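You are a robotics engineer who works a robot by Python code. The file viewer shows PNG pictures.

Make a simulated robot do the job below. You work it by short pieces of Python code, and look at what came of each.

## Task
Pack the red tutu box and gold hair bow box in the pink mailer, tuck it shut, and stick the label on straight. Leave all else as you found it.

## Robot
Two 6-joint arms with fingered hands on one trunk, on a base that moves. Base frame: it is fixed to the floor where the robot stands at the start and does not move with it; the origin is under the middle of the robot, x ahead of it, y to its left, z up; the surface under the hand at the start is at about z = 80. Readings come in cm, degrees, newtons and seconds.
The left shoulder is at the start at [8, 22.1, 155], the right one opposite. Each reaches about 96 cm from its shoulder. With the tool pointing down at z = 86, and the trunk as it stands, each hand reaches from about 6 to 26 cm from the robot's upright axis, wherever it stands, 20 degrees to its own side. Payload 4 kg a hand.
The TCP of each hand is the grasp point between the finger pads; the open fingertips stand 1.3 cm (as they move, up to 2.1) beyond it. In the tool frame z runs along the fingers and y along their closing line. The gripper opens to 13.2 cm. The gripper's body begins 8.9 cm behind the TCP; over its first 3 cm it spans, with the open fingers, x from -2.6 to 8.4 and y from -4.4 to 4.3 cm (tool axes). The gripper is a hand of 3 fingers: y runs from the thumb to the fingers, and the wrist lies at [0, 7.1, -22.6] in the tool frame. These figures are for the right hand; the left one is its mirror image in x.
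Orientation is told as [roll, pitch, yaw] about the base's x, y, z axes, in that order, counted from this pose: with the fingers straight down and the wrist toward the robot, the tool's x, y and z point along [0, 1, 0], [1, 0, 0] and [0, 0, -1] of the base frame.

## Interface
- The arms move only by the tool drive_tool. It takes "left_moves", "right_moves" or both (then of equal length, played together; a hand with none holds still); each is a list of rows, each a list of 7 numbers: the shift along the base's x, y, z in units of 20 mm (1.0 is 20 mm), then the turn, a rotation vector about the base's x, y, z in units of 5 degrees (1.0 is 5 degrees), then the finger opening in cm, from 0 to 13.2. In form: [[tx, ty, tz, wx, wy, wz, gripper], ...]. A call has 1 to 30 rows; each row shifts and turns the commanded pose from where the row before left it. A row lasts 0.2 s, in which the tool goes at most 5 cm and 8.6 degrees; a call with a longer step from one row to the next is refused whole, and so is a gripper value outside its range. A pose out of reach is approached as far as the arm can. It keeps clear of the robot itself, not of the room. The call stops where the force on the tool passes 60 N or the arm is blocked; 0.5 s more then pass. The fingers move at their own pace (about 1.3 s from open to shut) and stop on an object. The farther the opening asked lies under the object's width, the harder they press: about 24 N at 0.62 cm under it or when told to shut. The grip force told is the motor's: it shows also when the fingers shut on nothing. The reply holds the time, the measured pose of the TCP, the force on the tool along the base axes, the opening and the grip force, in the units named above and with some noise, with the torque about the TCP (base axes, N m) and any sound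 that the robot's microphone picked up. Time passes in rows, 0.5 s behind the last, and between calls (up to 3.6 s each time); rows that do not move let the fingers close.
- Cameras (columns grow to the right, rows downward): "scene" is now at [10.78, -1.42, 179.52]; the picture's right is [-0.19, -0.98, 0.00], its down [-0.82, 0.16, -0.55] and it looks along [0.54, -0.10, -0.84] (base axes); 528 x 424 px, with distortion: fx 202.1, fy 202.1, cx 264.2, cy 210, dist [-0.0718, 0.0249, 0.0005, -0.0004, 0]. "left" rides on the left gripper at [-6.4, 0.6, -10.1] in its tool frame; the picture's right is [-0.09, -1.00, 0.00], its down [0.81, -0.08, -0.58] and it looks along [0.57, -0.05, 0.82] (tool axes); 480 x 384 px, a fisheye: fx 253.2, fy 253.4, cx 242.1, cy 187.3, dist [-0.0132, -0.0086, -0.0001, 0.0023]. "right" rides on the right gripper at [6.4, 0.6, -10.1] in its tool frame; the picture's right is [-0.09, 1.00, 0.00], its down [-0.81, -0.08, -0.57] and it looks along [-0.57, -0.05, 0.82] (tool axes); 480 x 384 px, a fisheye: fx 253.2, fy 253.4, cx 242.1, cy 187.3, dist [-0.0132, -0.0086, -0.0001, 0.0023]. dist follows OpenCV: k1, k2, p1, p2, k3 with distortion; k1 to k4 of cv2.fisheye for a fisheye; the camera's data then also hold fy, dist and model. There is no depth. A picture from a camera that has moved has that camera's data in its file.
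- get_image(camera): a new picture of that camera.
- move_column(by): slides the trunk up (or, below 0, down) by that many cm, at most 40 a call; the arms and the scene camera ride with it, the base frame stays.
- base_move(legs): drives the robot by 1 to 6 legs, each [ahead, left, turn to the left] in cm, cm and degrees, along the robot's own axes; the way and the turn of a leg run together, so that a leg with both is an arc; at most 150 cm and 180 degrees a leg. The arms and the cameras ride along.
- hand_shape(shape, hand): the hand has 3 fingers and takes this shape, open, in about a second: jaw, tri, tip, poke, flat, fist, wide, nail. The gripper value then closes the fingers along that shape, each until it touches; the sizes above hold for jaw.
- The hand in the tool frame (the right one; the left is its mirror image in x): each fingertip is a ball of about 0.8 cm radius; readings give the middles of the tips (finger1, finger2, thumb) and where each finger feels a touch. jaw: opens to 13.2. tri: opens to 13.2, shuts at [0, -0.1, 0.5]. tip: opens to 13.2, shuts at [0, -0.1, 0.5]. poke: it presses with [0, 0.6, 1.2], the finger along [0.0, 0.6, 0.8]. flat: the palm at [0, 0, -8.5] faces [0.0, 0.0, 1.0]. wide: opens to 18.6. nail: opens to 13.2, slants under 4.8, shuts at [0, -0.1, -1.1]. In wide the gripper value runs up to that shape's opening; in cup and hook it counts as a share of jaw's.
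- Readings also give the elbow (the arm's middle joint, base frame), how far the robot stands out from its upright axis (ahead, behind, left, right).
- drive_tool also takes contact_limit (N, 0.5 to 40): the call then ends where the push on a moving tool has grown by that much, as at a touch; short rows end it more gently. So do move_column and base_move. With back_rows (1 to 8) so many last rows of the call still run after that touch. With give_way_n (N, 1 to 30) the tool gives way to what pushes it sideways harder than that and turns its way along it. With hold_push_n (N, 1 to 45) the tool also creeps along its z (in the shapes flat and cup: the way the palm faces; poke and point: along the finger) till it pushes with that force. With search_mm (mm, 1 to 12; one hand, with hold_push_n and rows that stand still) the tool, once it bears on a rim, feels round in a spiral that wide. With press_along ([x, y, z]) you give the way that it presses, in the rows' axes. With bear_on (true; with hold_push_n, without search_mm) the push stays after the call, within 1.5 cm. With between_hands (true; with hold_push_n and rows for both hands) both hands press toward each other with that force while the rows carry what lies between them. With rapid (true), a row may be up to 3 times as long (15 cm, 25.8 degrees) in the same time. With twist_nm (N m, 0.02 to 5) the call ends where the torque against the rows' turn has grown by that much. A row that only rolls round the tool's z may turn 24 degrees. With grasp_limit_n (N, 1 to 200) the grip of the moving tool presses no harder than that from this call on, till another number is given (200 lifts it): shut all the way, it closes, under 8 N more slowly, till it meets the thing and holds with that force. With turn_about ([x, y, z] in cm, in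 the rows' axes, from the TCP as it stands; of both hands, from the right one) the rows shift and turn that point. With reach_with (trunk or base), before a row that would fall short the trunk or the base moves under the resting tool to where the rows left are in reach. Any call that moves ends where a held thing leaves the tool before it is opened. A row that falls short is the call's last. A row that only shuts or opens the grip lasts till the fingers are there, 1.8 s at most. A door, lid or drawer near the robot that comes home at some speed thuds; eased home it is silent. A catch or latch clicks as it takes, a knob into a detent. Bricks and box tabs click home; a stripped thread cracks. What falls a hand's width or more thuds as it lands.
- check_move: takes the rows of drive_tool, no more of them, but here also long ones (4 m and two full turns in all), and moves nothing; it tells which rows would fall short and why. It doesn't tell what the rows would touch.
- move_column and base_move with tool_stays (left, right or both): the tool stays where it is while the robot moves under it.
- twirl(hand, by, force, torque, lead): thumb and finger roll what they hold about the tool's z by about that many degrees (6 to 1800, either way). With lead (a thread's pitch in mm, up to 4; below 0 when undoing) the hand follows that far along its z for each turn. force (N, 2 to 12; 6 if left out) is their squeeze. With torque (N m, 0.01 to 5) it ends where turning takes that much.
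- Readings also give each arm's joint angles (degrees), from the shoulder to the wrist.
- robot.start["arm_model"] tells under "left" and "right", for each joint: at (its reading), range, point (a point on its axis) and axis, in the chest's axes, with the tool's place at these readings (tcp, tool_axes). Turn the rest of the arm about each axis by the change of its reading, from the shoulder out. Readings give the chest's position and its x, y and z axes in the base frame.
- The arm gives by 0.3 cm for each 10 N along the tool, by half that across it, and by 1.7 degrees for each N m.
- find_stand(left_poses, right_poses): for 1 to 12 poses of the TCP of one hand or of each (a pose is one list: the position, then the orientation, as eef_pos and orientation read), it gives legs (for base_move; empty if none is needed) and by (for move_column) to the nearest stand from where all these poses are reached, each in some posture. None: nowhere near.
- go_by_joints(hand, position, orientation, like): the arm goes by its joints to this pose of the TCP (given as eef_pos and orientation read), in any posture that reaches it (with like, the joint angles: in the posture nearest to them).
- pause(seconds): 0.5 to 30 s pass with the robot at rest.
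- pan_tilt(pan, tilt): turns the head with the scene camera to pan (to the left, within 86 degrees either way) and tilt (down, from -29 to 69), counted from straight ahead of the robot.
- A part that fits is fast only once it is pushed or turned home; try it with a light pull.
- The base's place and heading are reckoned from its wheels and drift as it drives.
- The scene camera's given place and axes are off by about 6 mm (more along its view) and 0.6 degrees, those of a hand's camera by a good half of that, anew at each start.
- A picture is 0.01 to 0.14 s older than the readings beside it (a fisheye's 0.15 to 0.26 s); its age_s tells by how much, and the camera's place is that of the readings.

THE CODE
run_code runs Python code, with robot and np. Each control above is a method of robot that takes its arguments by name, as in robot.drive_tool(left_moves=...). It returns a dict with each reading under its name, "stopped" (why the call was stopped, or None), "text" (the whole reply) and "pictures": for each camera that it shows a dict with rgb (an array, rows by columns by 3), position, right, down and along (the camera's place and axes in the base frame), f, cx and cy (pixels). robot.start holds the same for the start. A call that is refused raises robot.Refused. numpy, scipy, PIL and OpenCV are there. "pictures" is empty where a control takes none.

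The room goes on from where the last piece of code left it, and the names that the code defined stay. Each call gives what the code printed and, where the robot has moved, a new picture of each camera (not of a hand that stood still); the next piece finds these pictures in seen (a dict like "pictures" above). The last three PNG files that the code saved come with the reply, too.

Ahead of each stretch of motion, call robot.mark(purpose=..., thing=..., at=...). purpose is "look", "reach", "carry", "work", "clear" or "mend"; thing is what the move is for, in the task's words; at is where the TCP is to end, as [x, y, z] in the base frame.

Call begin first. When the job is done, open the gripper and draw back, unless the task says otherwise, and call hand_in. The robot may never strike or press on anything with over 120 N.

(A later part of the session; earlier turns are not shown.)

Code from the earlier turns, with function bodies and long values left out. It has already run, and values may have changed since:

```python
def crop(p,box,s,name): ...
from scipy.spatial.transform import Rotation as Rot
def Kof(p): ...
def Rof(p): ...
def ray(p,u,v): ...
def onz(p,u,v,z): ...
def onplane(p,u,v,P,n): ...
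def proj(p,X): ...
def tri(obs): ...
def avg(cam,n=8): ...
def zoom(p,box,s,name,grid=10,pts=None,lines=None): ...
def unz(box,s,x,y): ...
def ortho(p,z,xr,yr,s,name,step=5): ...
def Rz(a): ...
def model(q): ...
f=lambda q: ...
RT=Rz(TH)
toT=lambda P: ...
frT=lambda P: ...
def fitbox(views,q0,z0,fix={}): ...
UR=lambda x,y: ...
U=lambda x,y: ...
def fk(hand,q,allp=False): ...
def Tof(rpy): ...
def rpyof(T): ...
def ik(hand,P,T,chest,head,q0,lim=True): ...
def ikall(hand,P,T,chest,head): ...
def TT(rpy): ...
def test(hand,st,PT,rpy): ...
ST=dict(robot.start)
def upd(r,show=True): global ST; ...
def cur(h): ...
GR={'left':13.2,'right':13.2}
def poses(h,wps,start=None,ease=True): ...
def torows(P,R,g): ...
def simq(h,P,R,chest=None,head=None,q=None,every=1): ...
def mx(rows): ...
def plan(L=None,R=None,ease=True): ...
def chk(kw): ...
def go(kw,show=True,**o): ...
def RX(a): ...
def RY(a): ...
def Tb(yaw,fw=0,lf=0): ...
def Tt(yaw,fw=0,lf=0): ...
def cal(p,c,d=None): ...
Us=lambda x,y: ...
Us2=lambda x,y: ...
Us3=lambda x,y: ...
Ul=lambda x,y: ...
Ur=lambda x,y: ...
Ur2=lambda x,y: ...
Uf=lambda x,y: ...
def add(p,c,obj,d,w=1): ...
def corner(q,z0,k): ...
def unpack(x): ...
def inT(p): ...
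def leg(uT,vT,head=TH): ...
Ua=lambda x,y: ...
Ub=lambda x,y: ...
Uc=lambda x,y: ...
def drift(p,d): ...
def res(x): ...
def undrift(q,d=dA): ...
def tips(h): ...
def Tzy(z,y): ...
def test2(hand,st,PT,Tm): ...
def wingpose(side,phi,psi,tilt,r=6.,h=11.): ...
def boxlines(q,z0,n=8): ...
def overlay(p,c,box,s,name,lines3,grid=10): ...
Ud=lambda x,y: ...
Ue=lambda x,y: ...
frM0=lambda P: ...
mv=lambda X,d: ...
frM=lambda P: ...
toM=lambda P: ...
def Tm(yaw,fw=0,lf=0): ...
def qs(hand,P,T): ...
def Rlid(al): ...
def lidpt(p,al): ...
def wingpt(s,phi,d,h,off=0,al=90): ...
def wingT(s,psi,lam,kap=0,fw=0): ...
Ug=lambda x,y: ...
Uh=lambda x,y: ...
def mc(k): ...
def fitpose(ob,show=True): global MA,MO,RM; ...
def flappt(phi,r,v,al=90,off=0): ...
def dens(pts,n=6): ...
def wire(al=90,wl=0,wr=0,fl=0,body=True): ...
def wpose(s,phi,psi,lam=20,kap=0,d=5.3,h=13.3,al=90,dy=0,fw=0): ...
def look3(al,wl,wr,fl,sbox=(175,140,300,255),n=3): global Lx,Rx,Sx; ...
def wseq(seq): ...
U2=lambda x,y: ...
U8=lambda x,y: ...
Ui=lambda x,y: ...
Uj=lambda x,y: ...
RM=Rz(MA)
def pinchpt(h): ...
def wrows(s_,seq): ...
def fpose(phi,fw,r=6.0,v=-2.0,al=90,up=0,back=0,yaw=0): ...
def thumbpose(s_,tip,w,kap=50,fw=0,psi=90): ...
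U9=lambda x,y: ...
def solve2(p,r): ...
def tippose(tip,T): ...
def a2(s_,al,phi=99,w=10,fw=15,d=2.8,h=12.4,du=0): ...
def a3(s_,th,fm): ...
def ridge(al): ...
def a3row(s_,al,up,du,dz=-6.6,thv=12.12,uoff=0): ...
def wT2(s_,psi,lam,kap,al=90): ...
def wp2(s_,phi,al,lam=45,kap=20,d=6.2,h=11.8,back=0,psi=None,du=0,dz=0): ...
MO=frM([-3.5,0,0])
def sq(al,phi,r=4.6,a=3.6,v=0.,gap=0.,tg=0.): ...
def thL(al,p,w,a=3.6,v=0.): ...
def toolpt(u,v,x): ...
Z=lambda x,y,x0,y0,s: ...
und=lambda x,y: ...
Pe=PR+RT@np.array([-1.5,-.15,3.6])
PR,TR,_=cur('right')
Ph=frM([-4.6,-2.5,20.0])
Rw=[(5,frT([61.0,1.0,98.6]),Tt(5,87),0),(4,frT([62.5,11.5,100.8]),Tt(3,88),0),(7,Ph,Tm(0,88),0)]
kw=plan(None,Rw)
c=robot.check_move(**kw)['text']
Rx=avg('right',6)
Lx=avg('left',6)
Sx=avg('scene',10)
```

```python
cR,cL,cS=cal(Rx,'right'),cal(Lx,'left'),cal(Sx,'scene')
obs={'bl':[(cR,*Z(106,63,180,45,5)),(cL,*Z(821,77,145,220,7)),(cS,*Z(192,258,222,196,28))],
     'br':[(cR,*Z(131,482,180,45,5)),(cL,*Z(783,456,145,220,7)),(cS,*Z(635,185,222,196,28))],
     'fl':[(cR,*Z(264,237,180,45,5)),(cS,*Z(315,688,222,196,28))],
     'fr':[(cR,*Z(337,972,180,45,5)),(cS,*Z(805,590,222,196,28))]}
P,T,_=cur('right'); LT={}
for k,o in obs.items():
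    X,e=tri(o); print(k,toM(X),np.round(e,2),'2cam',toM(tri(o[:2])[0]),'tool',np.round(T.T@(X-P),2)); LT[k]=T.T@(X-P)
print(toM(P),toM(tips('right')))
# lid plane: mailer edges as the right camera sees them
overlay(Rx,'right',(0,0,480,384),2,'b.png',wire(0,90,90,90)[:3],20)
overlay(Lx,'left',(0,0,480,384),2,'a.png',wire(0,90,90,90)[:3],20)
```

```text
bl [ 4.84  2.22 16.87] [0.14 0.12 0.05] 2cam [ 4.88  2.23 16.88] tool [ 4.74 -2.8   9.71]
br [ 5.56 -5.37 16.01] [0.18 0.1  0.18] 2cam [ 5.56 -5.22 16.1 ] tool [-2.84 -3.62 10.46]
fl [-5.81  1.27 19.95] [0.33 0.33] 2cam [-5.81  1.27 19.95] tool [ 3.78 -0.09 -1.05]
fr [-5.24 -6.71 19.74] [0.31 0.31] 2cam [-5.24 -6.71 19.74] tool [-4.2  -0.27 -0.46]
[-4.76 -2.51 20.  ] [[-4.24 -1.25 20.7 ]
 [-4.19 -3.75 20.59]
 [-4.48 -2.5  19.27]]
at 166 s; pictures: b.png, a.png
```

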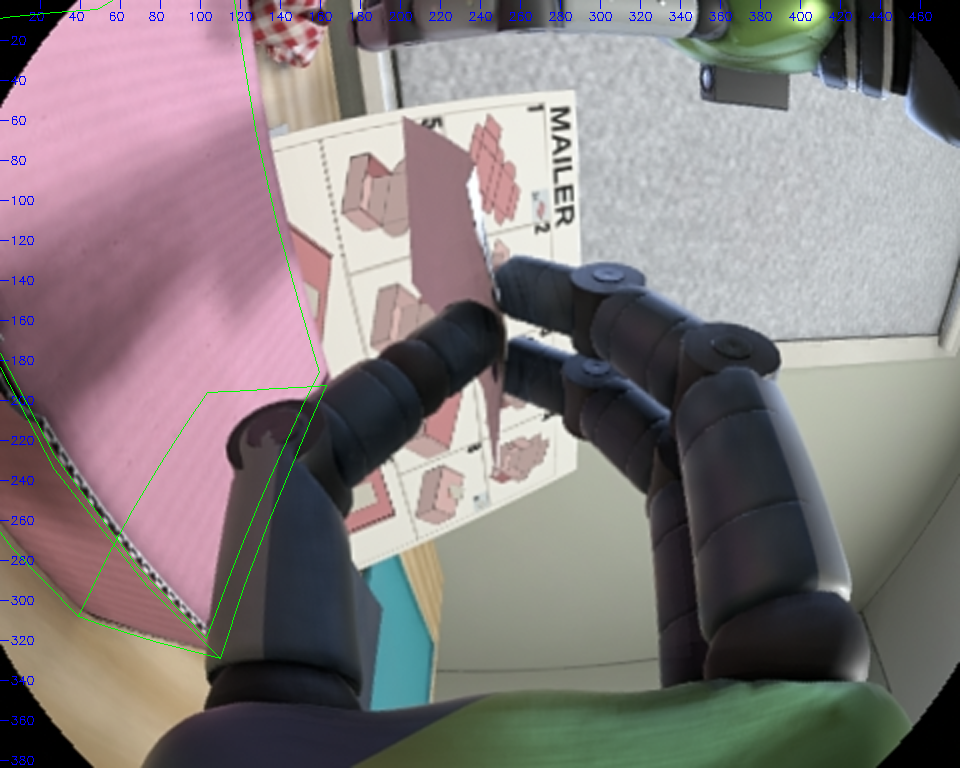

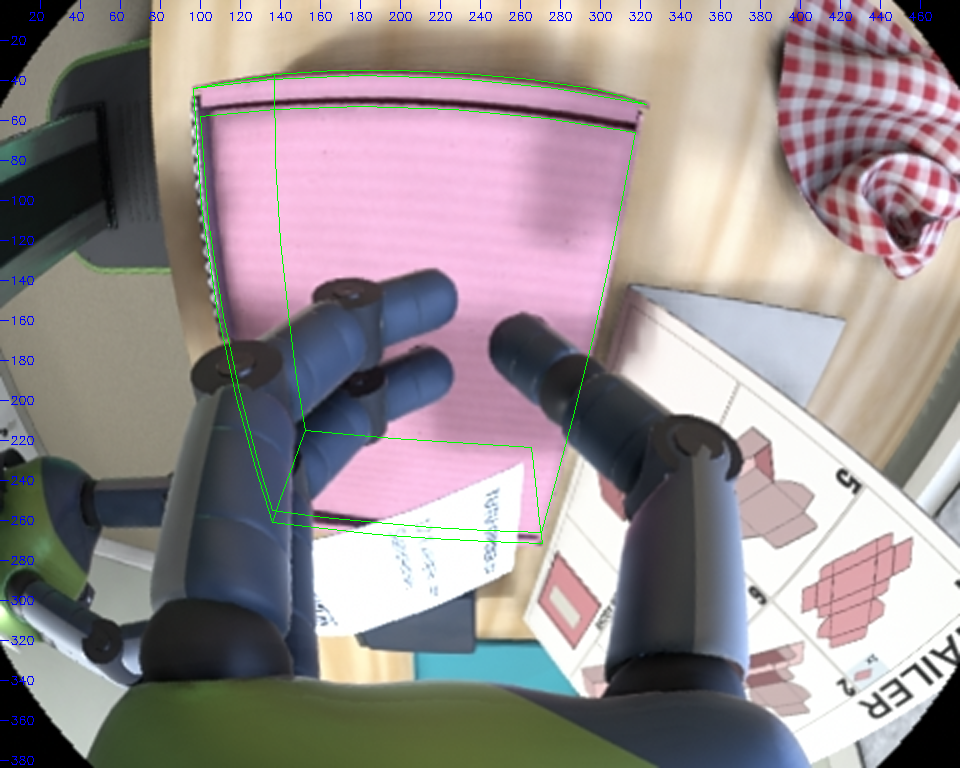

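```python
PR,TR,_=cur('right'); TRM=RM.T@TR
edge=TRM@(LT['br']-LT['bl']); edge/=np.linalg.norm(edge)
ax=np.cross(edge,[0,-1,0]); R1=Rot.from_rotvec(ax/np.linalg.norm(ax)*np.arcsin(np.linalg.norm(ax))).as_matrix()
TP=RY(11)@R1@TRM
fe=TP@(LT['br']+LT['bl'])/2; print('far edge offset',fe.round(2),{k:(TP@v).round(2) for k,v in LT.items()})
print('tool z',TP[:,2].round(3))
Pm=np.array([5.6,-2.55,9.0+1.4])-fe; print(Pm, 'thumb pip',Pm+TP@[0,-3.7,-4.3])
Rw=[(8,frM(Pm),RM@TP,0)]
kw=plan(None,Rw); print(mx(kw['right_moves']))
c=robot.check_move(**kw)['text']; print(c[:60])
if 'fall short' not in c:
    robot.mark(purpose='carry',thing='label',at=list(map(float,frM(Pm))))
    r=go(kw)
    Rx=avg('right',6); Lx=avg('left',6); Sx=avg('scene',10)
    zoom(Rx,(130,30,280,245),4,'a.png')
    zoom(Lx,(140,170,300,310),6,'b.png')
    zoom(Sx,(222,200,256,232),28,'c.png',grid=5)
```

```text
far edge offset [ 9.12 -0.39 -5.43] {'bl': array([ 9.12,  3.44, -5.43]), 'br': array([ 9.12, -4.23, -5.43]), 'fl': array([-0.77,  3.83, -0.33]), 'fr': array([-0.81, -4.14,  0.37])}
tool z [ 0.97 -0.1  -0.22]
[-3.52 -2.16 15.83] thumb pip [-8.54 -2.13 13.19]
(np.float64(0.66), np.float64(2.09))
every row is in reach
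right fingertips at the last pose, as 
t 168.0 stopped: None
  left T [71.9  36.31 97.39] rpyT [   0.2    0.4 -179.6] F [0.69 0.73 0.2 ] w 0.81 g 0.1 q [ -14.   22.   74.  -11.  -56. -162.]
  right T [66.07 27.33 95.75] rpyT [-30.7 -75.2  26.5] F [-0.46  0.33 -0.1 ] w 0.0 g 5.4 q [-39.   5.  76. -34. -60.  52.]
  right_touch: [[0.97, 0.12, 0.39], [-1.13, -0.08, 0.48], [-0.07, 0.0, 0.42]] | right joints allow a turn about the tool's z of: [70.0, -210.0] | robot x, y, heading: [10.8, 25.91, -9.7] | chest position: [11.07, 25.46, 153.92]
at 168 s; pictures: scene, right, a.png, b.png, c.png
```

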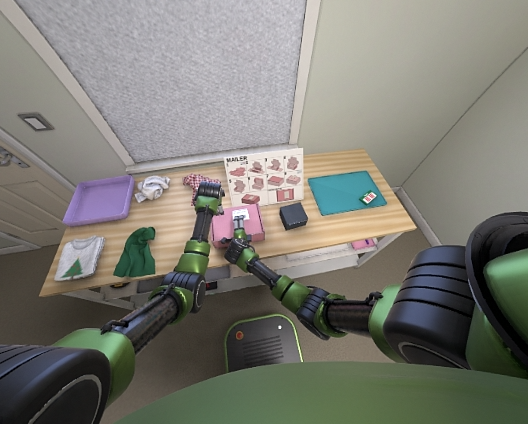

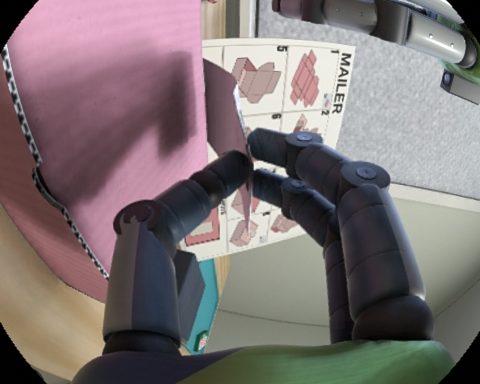

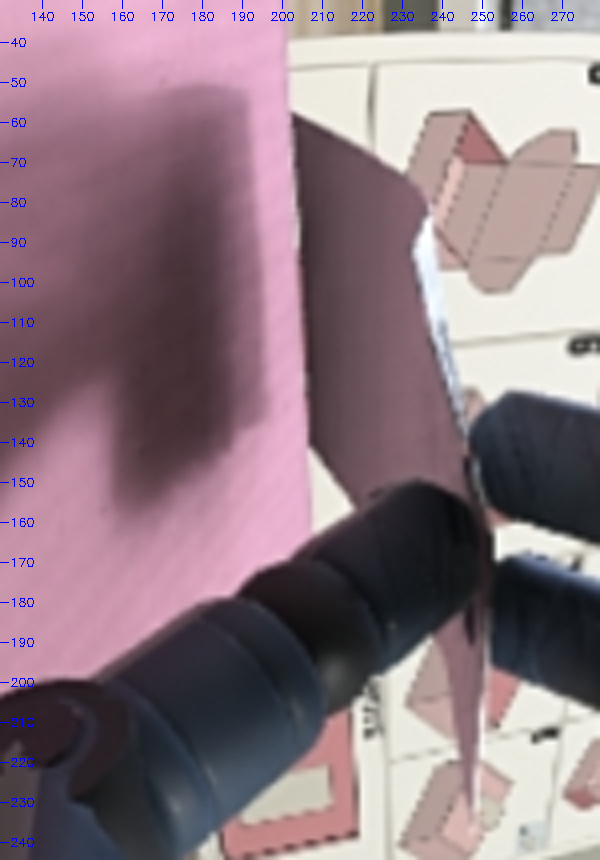

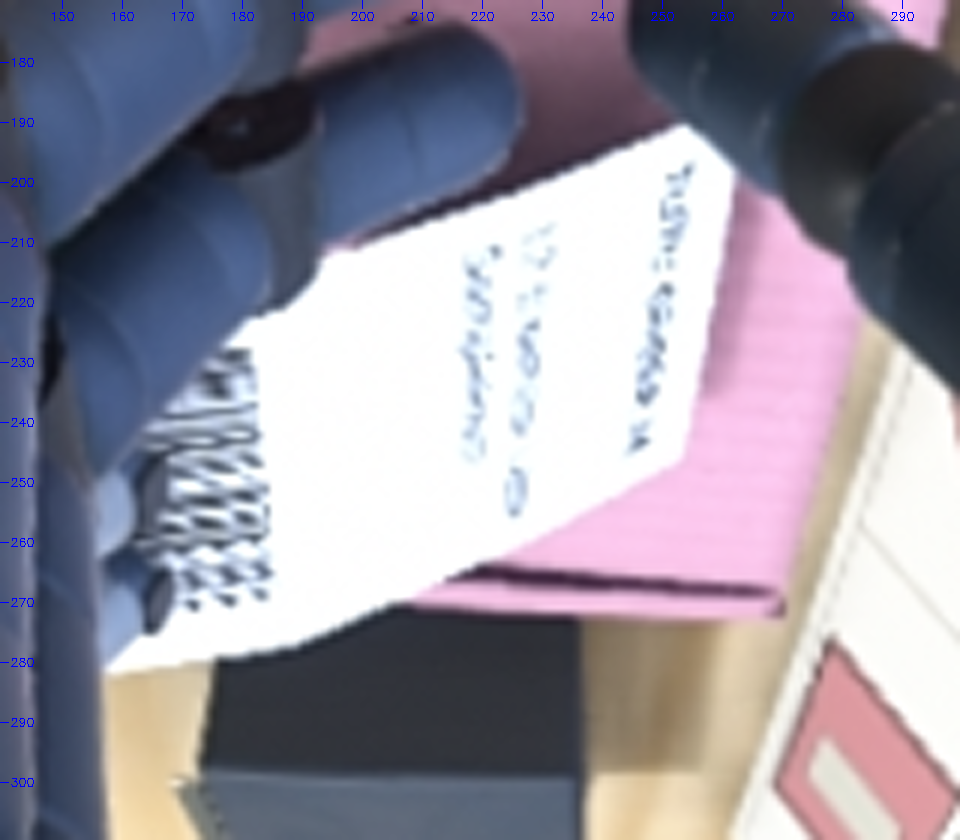

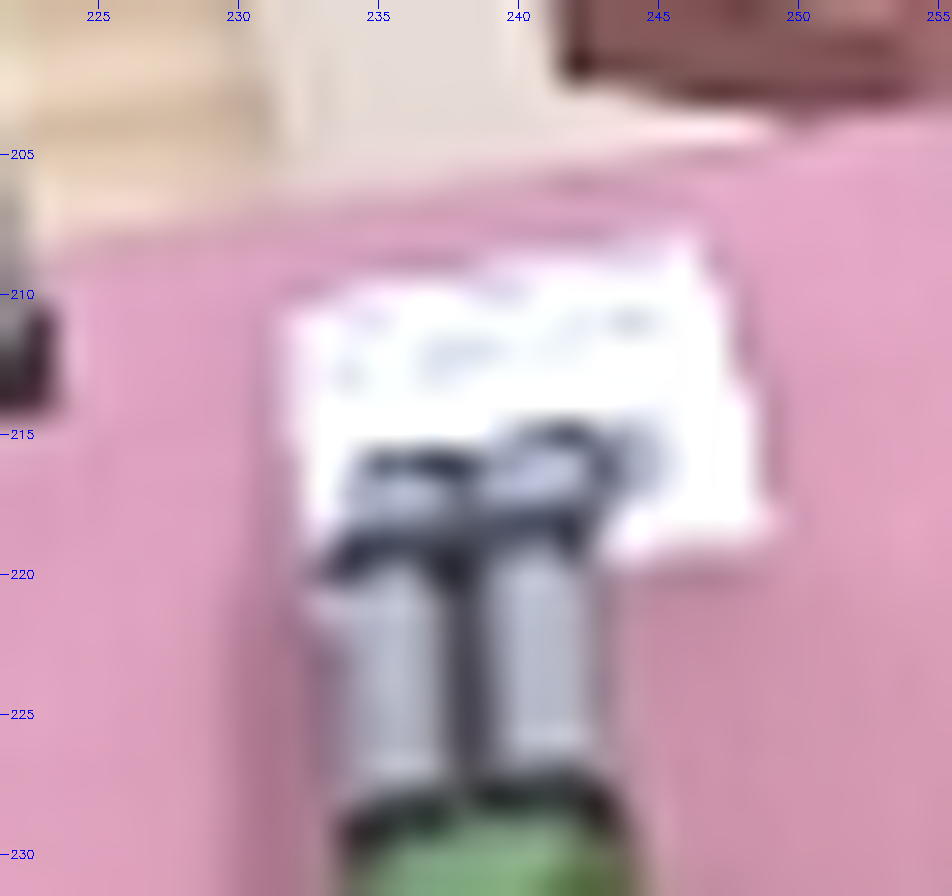

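```python
cR,cL,cS=cal(Rx,'right'),cal(Lx,'left'),cal(Sx,'scene')
obs={'bl':[(cR,*Z(293,112,130,30,4)),(cL,*Z(751,96,140,170,6)),(cS,*Z(275,300,222,200,28))],
     'br':[(cR,*Z(311,442,130,30,4)),(cL,*Z(683,458,140,170,6)),(cS,*Z(700,228,222,200,28))],
     'fl':[(cR,*Z(412,252,130,30,4)),(cS,*Z(305,622,222,200,28))],
     'fr':[(cR,*Z(471,828,130,30,4)),(cS,*Z(785,540,222,200,28))]}
P,T,_=cur('right'); LM={}
for k,o in obs.items():
    X,e=tri(o); print(k,toM(X),np.round(e,2),'2cam',toM(tri(o[:2])[0]),'tool',np.round(T.T@(X-P),2)); LT[k]=T.T@(X-P); LM[k]=toM(X)
print(toM(P))
# lid back edge seen by both hand cameras
def pl(c,a,b):
    n=np.cross(ray(c,*a),ray(c,*b)); n/=np.linalg.norm(n); return n,n@np.array(c['position'])
n1,d1=pl(cR,Z(288,20,130,30,4),Z(311,510,130,30,4)); n2,d2=pl(cL,Z(945,15,140,170,6),Z(782,590,140,170,6))
d=np.cross(n1,n2); d/=np.linalg.norm(d); X=np.linalg.solve([n1,n2,RM[:,1]],[d1,d2,RM[:,1]@MO]); print('hinge',toM(X),(RM.T@d).round(3))
n1,d1=pl(cR,obs['bl'][0][1:],obs['br'][0][1:]); n2,d2=pl(cL,Z(737,172,140,170,6),obs['br'][1][1:])
d=np.cross(n1,n2); d/=np.linalg.norm(d); X=np.linalg.solve([n1,n2,RM[:,1]],[d1,d2,RM[:,1]@MO]); print('label edge',toM(X),(RM.T@d).round(3))
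```

```text
bl [ 5.49  1.51 10.73] [0.23 0.21 0.02] 2cam [ 5.5   1.5  10.73] tool [ 4.91 -2.5   9.44]
br [ 5.54 -6.09 10.71] [0.2  0.2  0.19] 2cam [ 5.39 -5.78 10.88] tool [-2.6  -3.35 10.24]
fl [-3.92  1.73 15.45] [0.27 0.27] 2cam [-3.92  1.73 15.45] tool [ 3.83 -0.08 -0.75]
fr [-4.08 -6.32 16.17] [0.42 0.42] 2cam [-4.08 -6.32 16.17] tool [-4.22 -0.31 -0.26]
[-3.45 -2.13 15.86]
hinge [8.22 0.   9.77] [ 0.01  1.   -0.  ]
label edge [ 5.43  0.   10.9 ] [ 0.01  1.   -0.01]
at 168 s; pictures: none, as the robot has not moved
```

```python
P,T,w=cur('right'); pc=cR
for nm,uv,x in [('f dip disc',(304,139),2.1),('f pip disc',(366,173),2.3),('thumb pip disc',(137,213),1.1),('thumb dip',(207,186),0)]:
    print(nm,toolpt(*uv,x))
print('disc radii', np.linalg.norm(toolpt(287,140,2.1)-toolpt(322,139,2.1))/2, np.linalg.norm(toolpt(341,174,2.3)-toolpt(390,179,2.3))/2)
P,T,w=cur('left'); pc=cL
for nm,uv,x in [('L f dip disc',(175,146),-2.1),('L f pip disc',(118,184),-2.3),('L thumb pip disc',(348,220),-1.1)]:
    print(nm,toolpt(*uv,x))
print(ST['left_fingertips'],ST['right_fingertips'])
print((RM.T@cur('right')[1]).round(3))
```

```text
f dip disc [ 2.1   2.64 -0.98]
f pip disc [ 2.3   3.93 -3.99]
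thumb pip disc [ 1.1  -3.6  -3.57]
thumb dip [-0.   -1.56 -0.61]
disc radii 0.7014449372545217 0.7734500630292818
L f dip disc [-2.1   2.45 -1.1 ]
L f pip disc [-2.3   3.64 -4.33]
L thumb pip disc [-1.1  -4.44 -3.88]
[[-1.2, 1.16, 0.49], [1.18, 1.02, 0.5], [0.12, -1.4, 0.43]] [[1.26, 0.72, 0.5], [-1.24, 0.61, 0.56], [0.01, -0.72, 0.31]]
[[ 0.07  0.23  0.97]
 [ 0.99  0.11 -0.1 ]
 [-0.13  0.97 -0.22]]
at 168 s; pictures: none, as the robot has not moved
```

```python
PR,TR,_=cur('right'); TRM=RM.T@TR
Pm=toM(PR)
Rw=[(4,frM([Pm[0]+.03,Pm[1]-.1,Pm[2]-1.4]),TR,0),(5,frM([-3.8,Pm[1]-.1,13.25]),RM@RY(10)@TRM,0)]
Lw=[(4,frM([3.6,2.6,16.9]),Tm(180,0),0.8),(5,frM([3.8,-2.35,13.6]),Tm(180,0),0.8)]
kw=plan(Lw,Rw); print(mx(kw['left_moves']),mx(kw['right_moves']))
c=robot.check_move(**kw)['text']; print(c[:200])
if 'fall short' not in c:
    robot.mark(purpose='carry',thing='label',at=list(map(float,Rw[-1][1])))
    r=go(kw)
    print(toM(tips('left')),toM(tips('right')))
    look3(None,0,0,0,sbox=(195,175,300,280))
```

```text
(np.float64(1.46), np.float64(0.17)) (np.float64(0.42), np.float64(2.37))
every row is in reach
left fingertips at the last pose, as now bent (base frame): [[75.9, 15.7, 93.0], [75.7, 13.3, 93.0], [78.3, 14.1, 93.1]]
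right fingertips at the last pose, as now bent (base fram
t 170.3 stopped: None
  left T [73.53 27.19 93.35] rpyT [  -0.4   -0.2 -179. ] F [-0.15 -0.33  0.6 ] w 0.81 g 0.1 q [ -23.   32.   52.  -21.  -48. -147.]
  right T [65.82 27.21 93.12] rpyT [-19.9 -65.7  16.2] F [-0.28 -0.15  0.4 ] w 0.0 g 5.7 q [-37.   7.  74. -25. -66.  44.]
  right_touch: [[1.02, 0.07, 0.38], [-1.11, -0.08, 0.43], [-0.11, 0.04, 0.39]] | left joints allow a turn about the tool's z of: [10.0, -50.0] | right joints allow a turn about the tool's z of: [80.0, -220.0] | robot x, y, heading: [10.8, 25.91, -9.7] | chest position: [11.21, 25.38, 153.89]
[[ 2.84 -1.18 12.98]
 [ 2.99 -3.56 12.96]
 [ 5.41 -2.49 13.03]] [[-2.9  -0.98 13.52]
 [-3.01 -3.47 13.74]
 [-3.7  -2.35 12.45]]
at 170 s; pictures: scene, right, left, a.png, b.png, c.png
```

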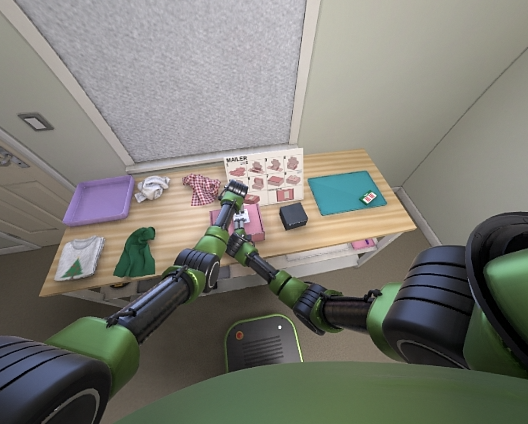

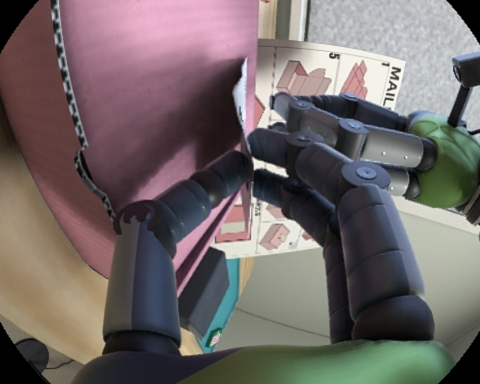

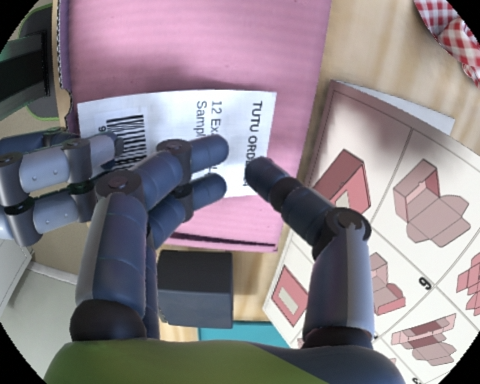

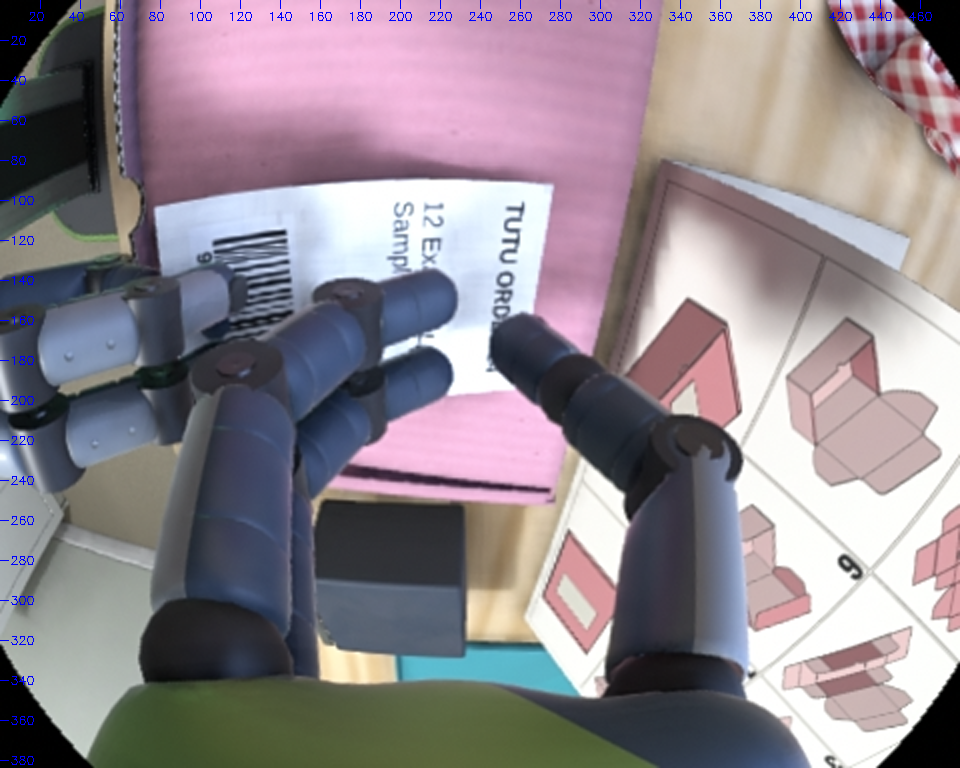

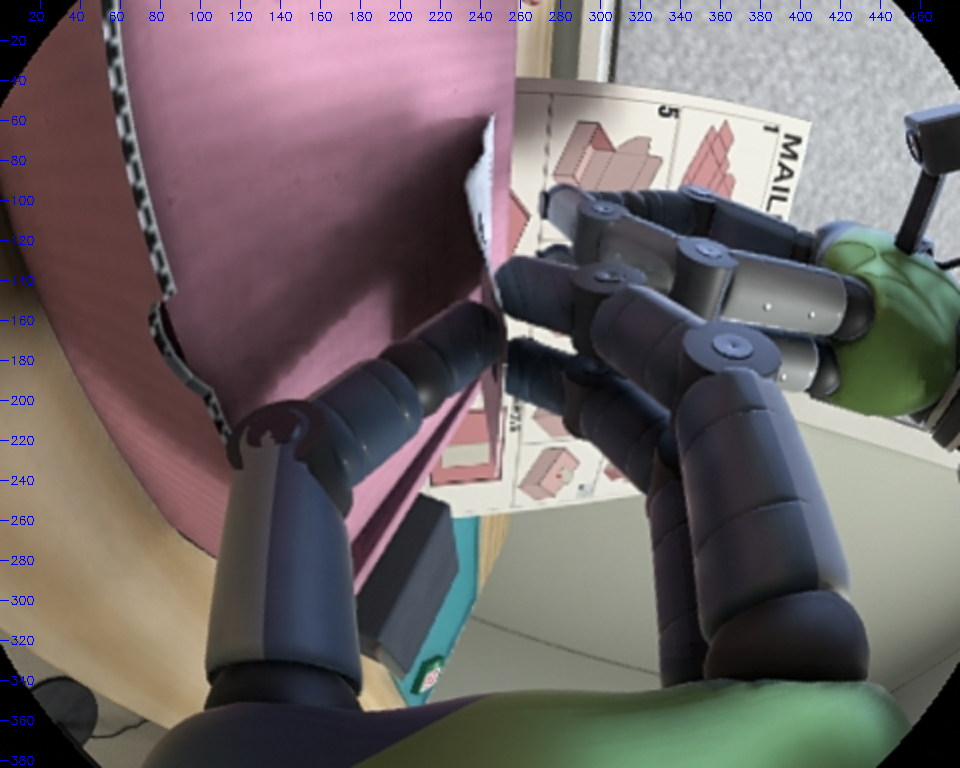

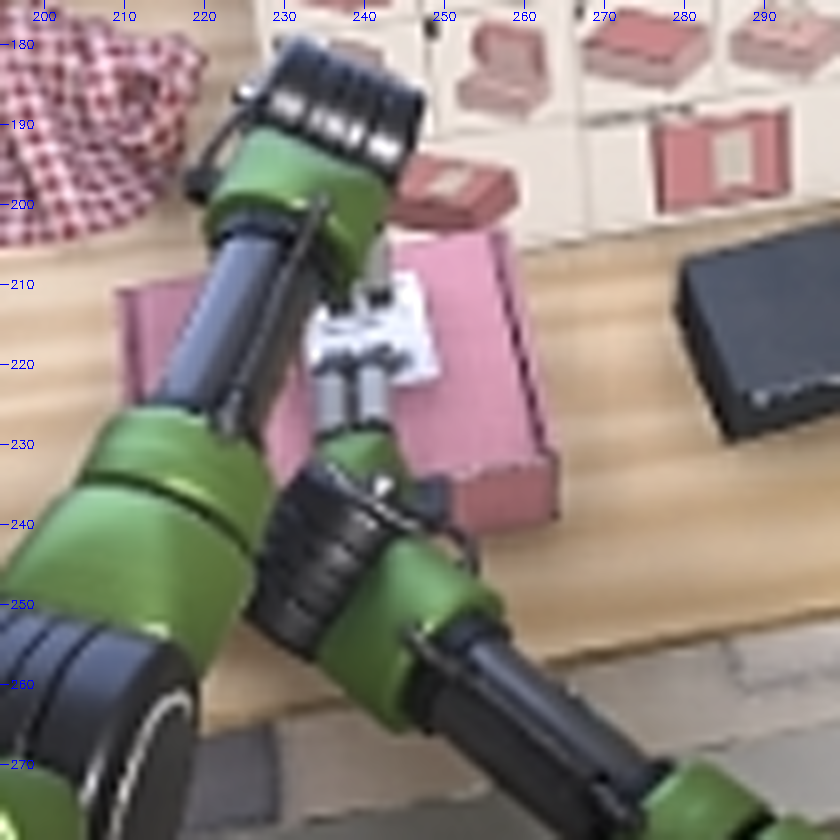

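```python
def inM(p):
    q=dict(p); q['position']=RM.T@(np.array(p['position'])-MO)
    for k in ('right','down','along'): q[k]=RM.T@np.array(p[k])
    return q
cR,cL=cal(Rx,'right'),cal(Lx,'left')
ortho(inM(cL),9.35,(-10,11),(-14,8),42,'a.png',step=1)
X,e=tri([(cR,*Z(493,113,0,0,2)),(cL,*Z(553,184,0,0,2))]); print(toM(X),e)
```

```text
[6.05 1.04 9.52] [np.float64(0.10476210465085797), np.float64(0.10476210465086654)]
at 170 s; pictures: a.png
```

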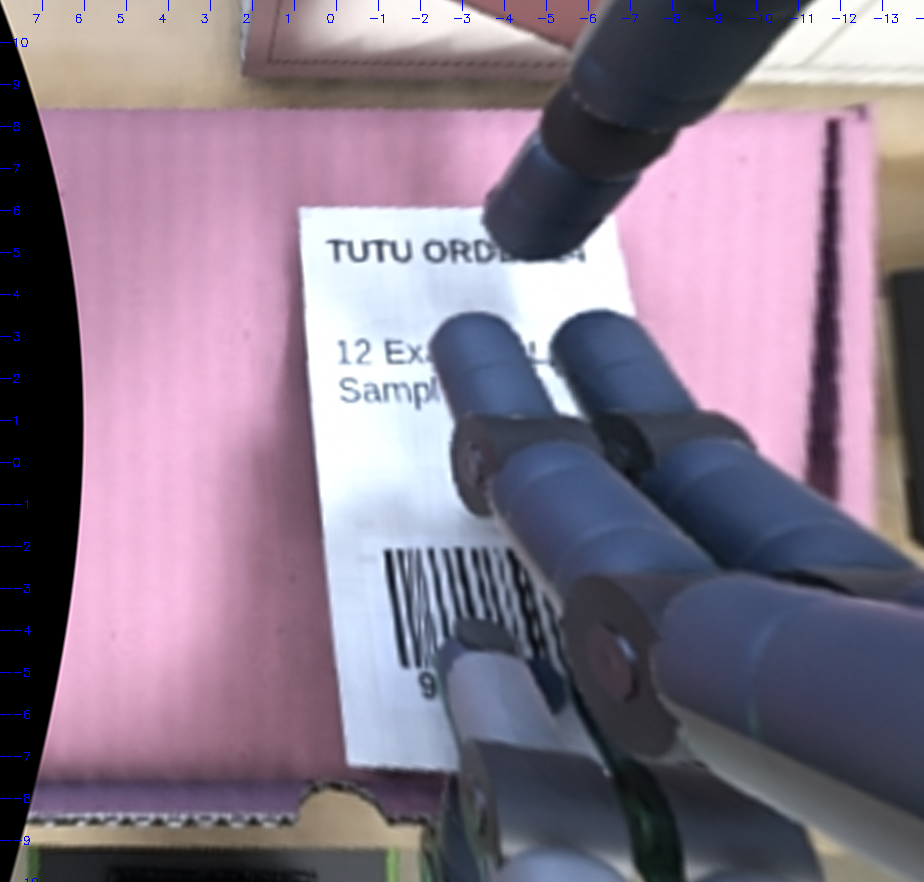

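```python
PL,TL,_=cur('left'); pl_=toM(PL); print(pl_)
dz=[.45,.7,.7,.4]+[.13]*9
L=[];R=[]
for i,d in enumerate(dz):
    s=RM@np.array([-.08/4 if i<4 else 0,-.4/4 if i<4 else 0,-d])
    L.append([float(x) for x in np.r_[s/2,0,0,0,.8]])
    s=RM@np.array([.15/4,0,-.25/4]) if 1<=i<5 else np.zeros(3)
    R.append([float(x) for x in np.r_[s/2,0,0,0,0]])
robot.mark(purpose='work',thing='label',at=list(map(float,frM([pl_[0]-.08,pl_[1]-.4,10.6]))))
r=go({'left_moves':L,'right_moves':R},contact_limit=5)
print(toM(tips('left')),toM(tips('right')))
look3(None,0,0,0,sbox=(195,175,300,280))
ortho(inM(cal(Lx,'left')),9.35,(-10,11),(-14,8),42,'c.png',step=1);
```

```text
[ 4.01 -2.38 13.46]
t 173.3 stopped: stopped in row 12 (left hand): the force on the tool changed by as much as was asked; the commanded pose now lies on the row's line, as far along as the tool got
  left T [73.45 26.65 90.75] rpyT [  -0.2    0.  -179.1] F [0.21 0.54 0.7 ] w 0.9 g 0.0 q [ -23.   34.   43.  -24.  -42. -143.]
  right T [65.96 27.21 92.98] rpyT [-19.9 -65.5  16.3] F [ 0.   -0.61 -0.4 ] w 0.0 g 5.1 q [-37.   8.  74. -25. -66.  44.]
  left_touch: [-, -, [0.29, -1.4, 1.34]] | right_touch: [[0.97, 0.12, 0.41], [-1.1, -0.12, 0.43], [-0.06, 0.03, 0.44]] | left joints allow a turn about the tool's z of: [10.0, -30.0] | right joints allow a turn about the tool's z of: [80.0, -220.0] | robot x, y, heading: [10.8, 25.91, -9.7] | chest position: [11.18, 25.39, 153.89] | stopped in row 12 (left hand): the force on the tool changed by as much as was asked; the commanded pose now lies on the row's line, as far along as the tool got
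[[ 2.76 -1.72 10.38]
 [ 2.8  -4.14 10.39]
 [ 5.18 -2.87 10.46]] [[-2.76 -0.97 13.37]
 [-2.86 -3.46 13.6 ]
 [-3.56 -2.35 12.31]]
at 173 s; pictures: scene, left, a.png, b.png, c.png
```

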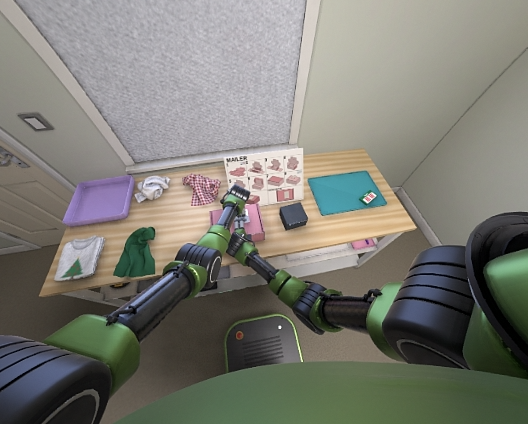

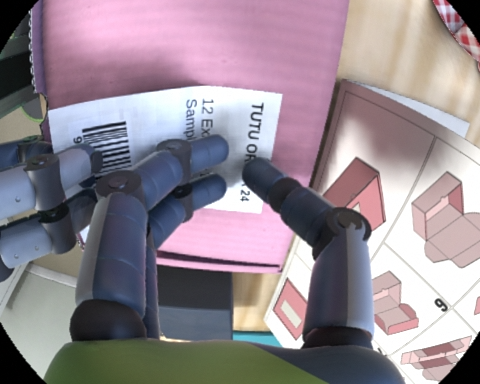

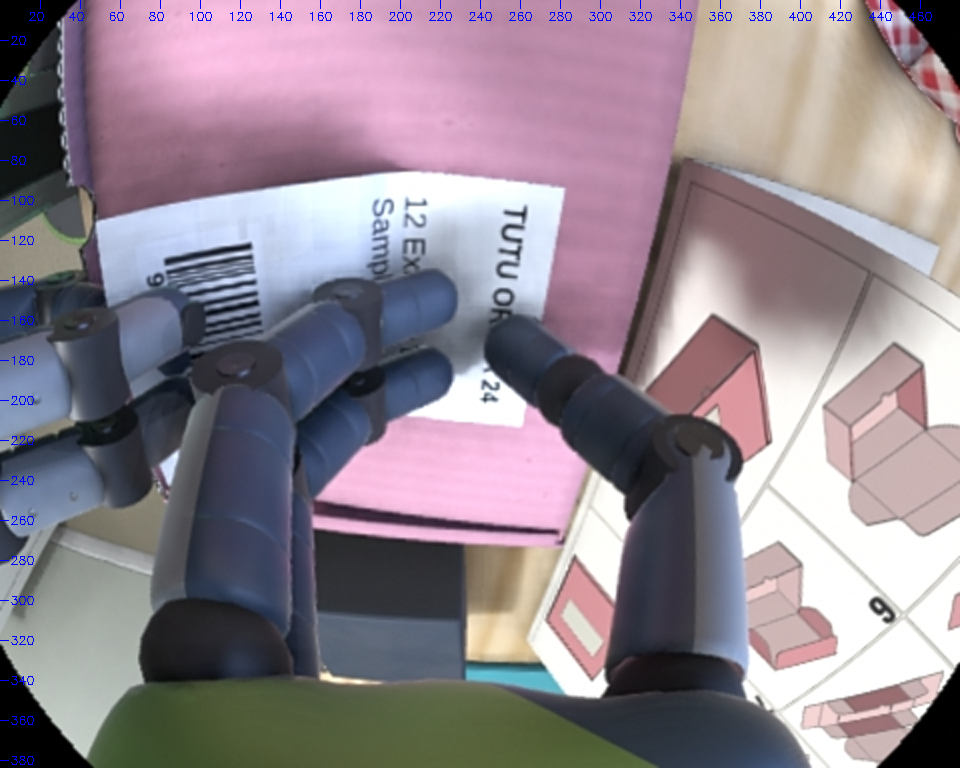

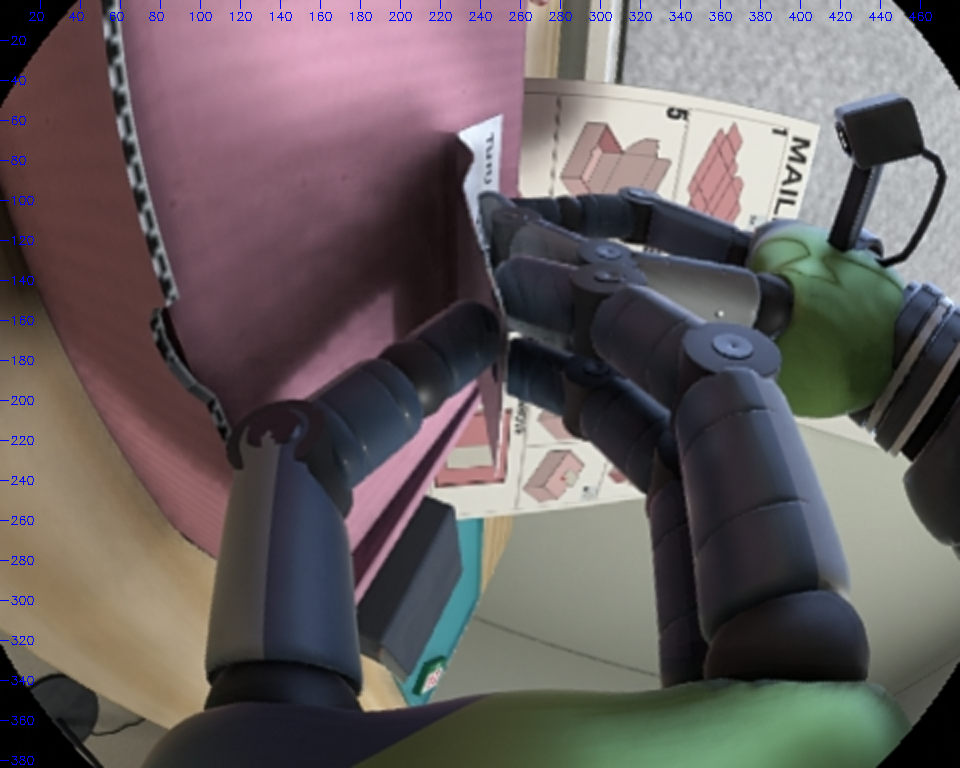

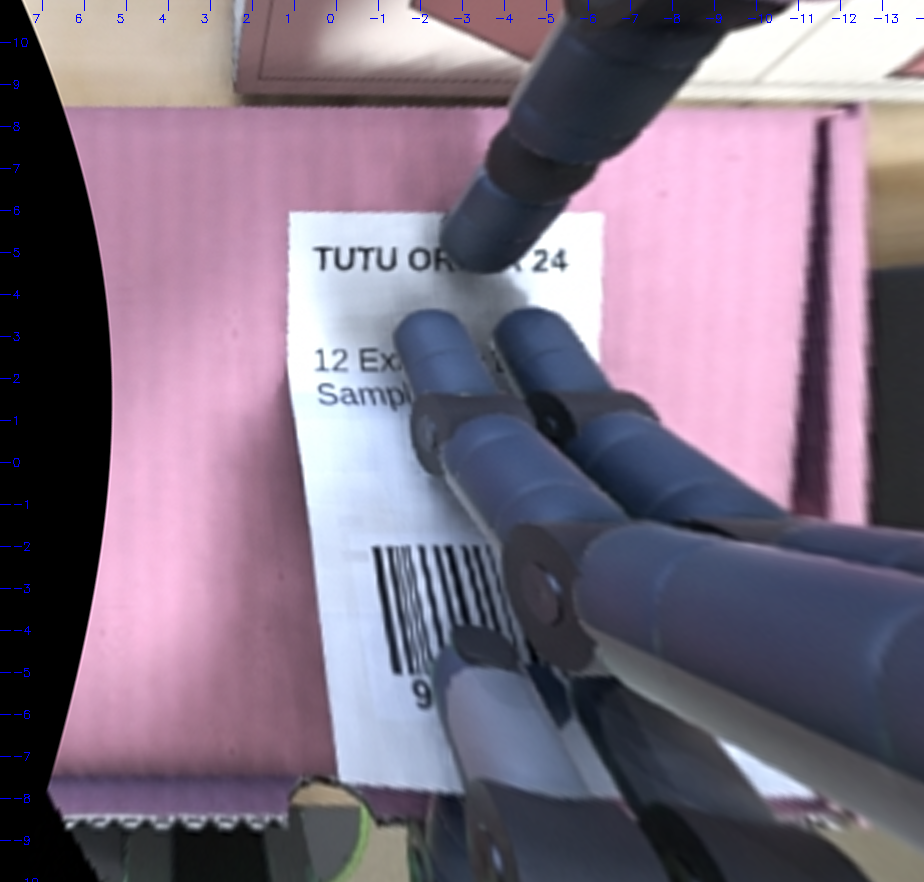

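```python
PL,TL,_=cur('left')
rv=np.degrees(Rot.from_matrix(Tm(180,3.5)@TL.T).as_rotvec())
L=[[0,0,0,*[float(x) for x in rv/5/3],.8]]*3+[[0,0,0,0,0,0,.8]]*3
PR,TR,_=cur('right'); pr=toM(PR)
Rw=[(4,frM([pr[0]-3.4,pr[1]-.1,pr[2]+.2]),TR,1.7),(4,frM([-11.3,-2.6,11.2]),Tm(-1.5,66),1.7),(5,frM([-10.75,-2.65,6.4]),Tm(0,67),1.7)]
GR['right']=1.7; kwR=plan(None,Rw); GR['right']=0
kwR['right_moves']=[[0,0,0,0,0,0,1.7]]+kwR['right_moves']
print(mx(kwR['right_moves'])); simq('right',*poses('right',Rw)[:2],every=4)
c=robot.check_move(**kwR)['text']; print(c[:300])
robot.mark(purpose='work',thing='label',at=list(map(float,PL-[0,0,.2])))
r=go({'left_moves':L},hold_push_n=9,bear_on=True)
print(toM(tips('left')))
```

```text
(np.float64(1.69), np.float64(2.73))
0 [-37.   8.  73. -24. -66.  44.] 0.0
4 [-39.   4.  78. -25. -68.  46.] 0.0
8 [-40.  -4.  84. -17. -60.  46.] 0.0
12 [-40.  -2.  74. -21. -52.  49.] 0.0
13 [-40.  -1.  72. -21. -51.  49.] 0.0
every row is in reach
right fingertips at the last pose, as now bent (base frame): [[63.3, 17.5, 86.7], [62.9, 15.1, 86.6], [62.4, 16.4, 85.5]]
t 175.1 stopped: None
  left T [73.33 26.78 90.6 ] rpyT [  -0.1    3.4 -179.5] F [-3.04 -0.01  9.4 ] w 0.69 g 0.0 q [ -24.   31.   47.  -26.  -40. -141.]
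  right T [66.   27.22 92.95] rpyT [-19.9 -65.5  16.3] F [ 3.37 -0.13 -2.6 ] w 0.0 g 6.4 q [-37.   8.  73. -25. -66.  44.]
  left_mean force: [-2.39, 1.14, 8.71] | left_still pressing with: 9 | left_touch: [[-1.17, 1.11, 1.42], -, [-0.01, -1.33, 1.49]] | right_mean force: [2.55, -0.69, -1.96] | right_touch: [[1.01, 0.04, 0.43], [-1.1, -0.13, 0.38], [-0.15, -0.08, 0.5]] | left joints allow a turn about the tool's z of: [10.0, -40.0] | robot x, y, heading: [10.8, 25.91, -9.7] | chest position: [11.04, 25.51, 153.8]
[[ 2.68 -1.58 10.16]
 [ 2.8  -3.96 10.16]
 [ 5.05 -2.74 10.28]]
at 175 s; pictures: scene, left
```

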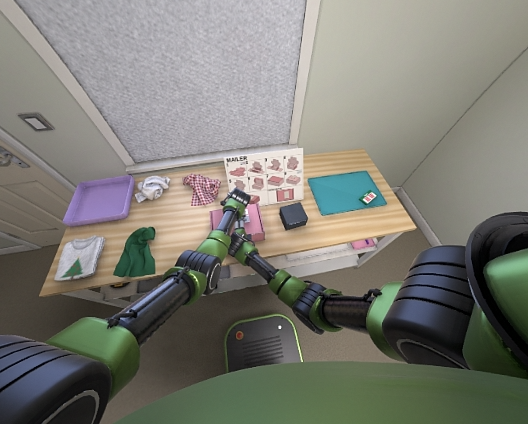

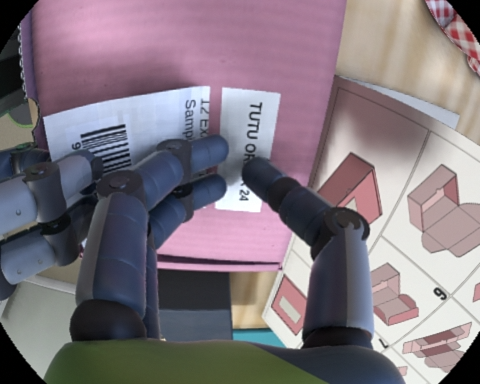

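```python
look3(None,0,0,0,sbox=(195,175,300,280))
ortho(inM(cal(Lx,'left')),9.35,(-10,11),(-14,8),42,'c.png',step=1);
zoom(Lx,(120,70,320,230),5,'a.png')
```

```text
at 175 s; pictures: b.png, c.png, a.png
```

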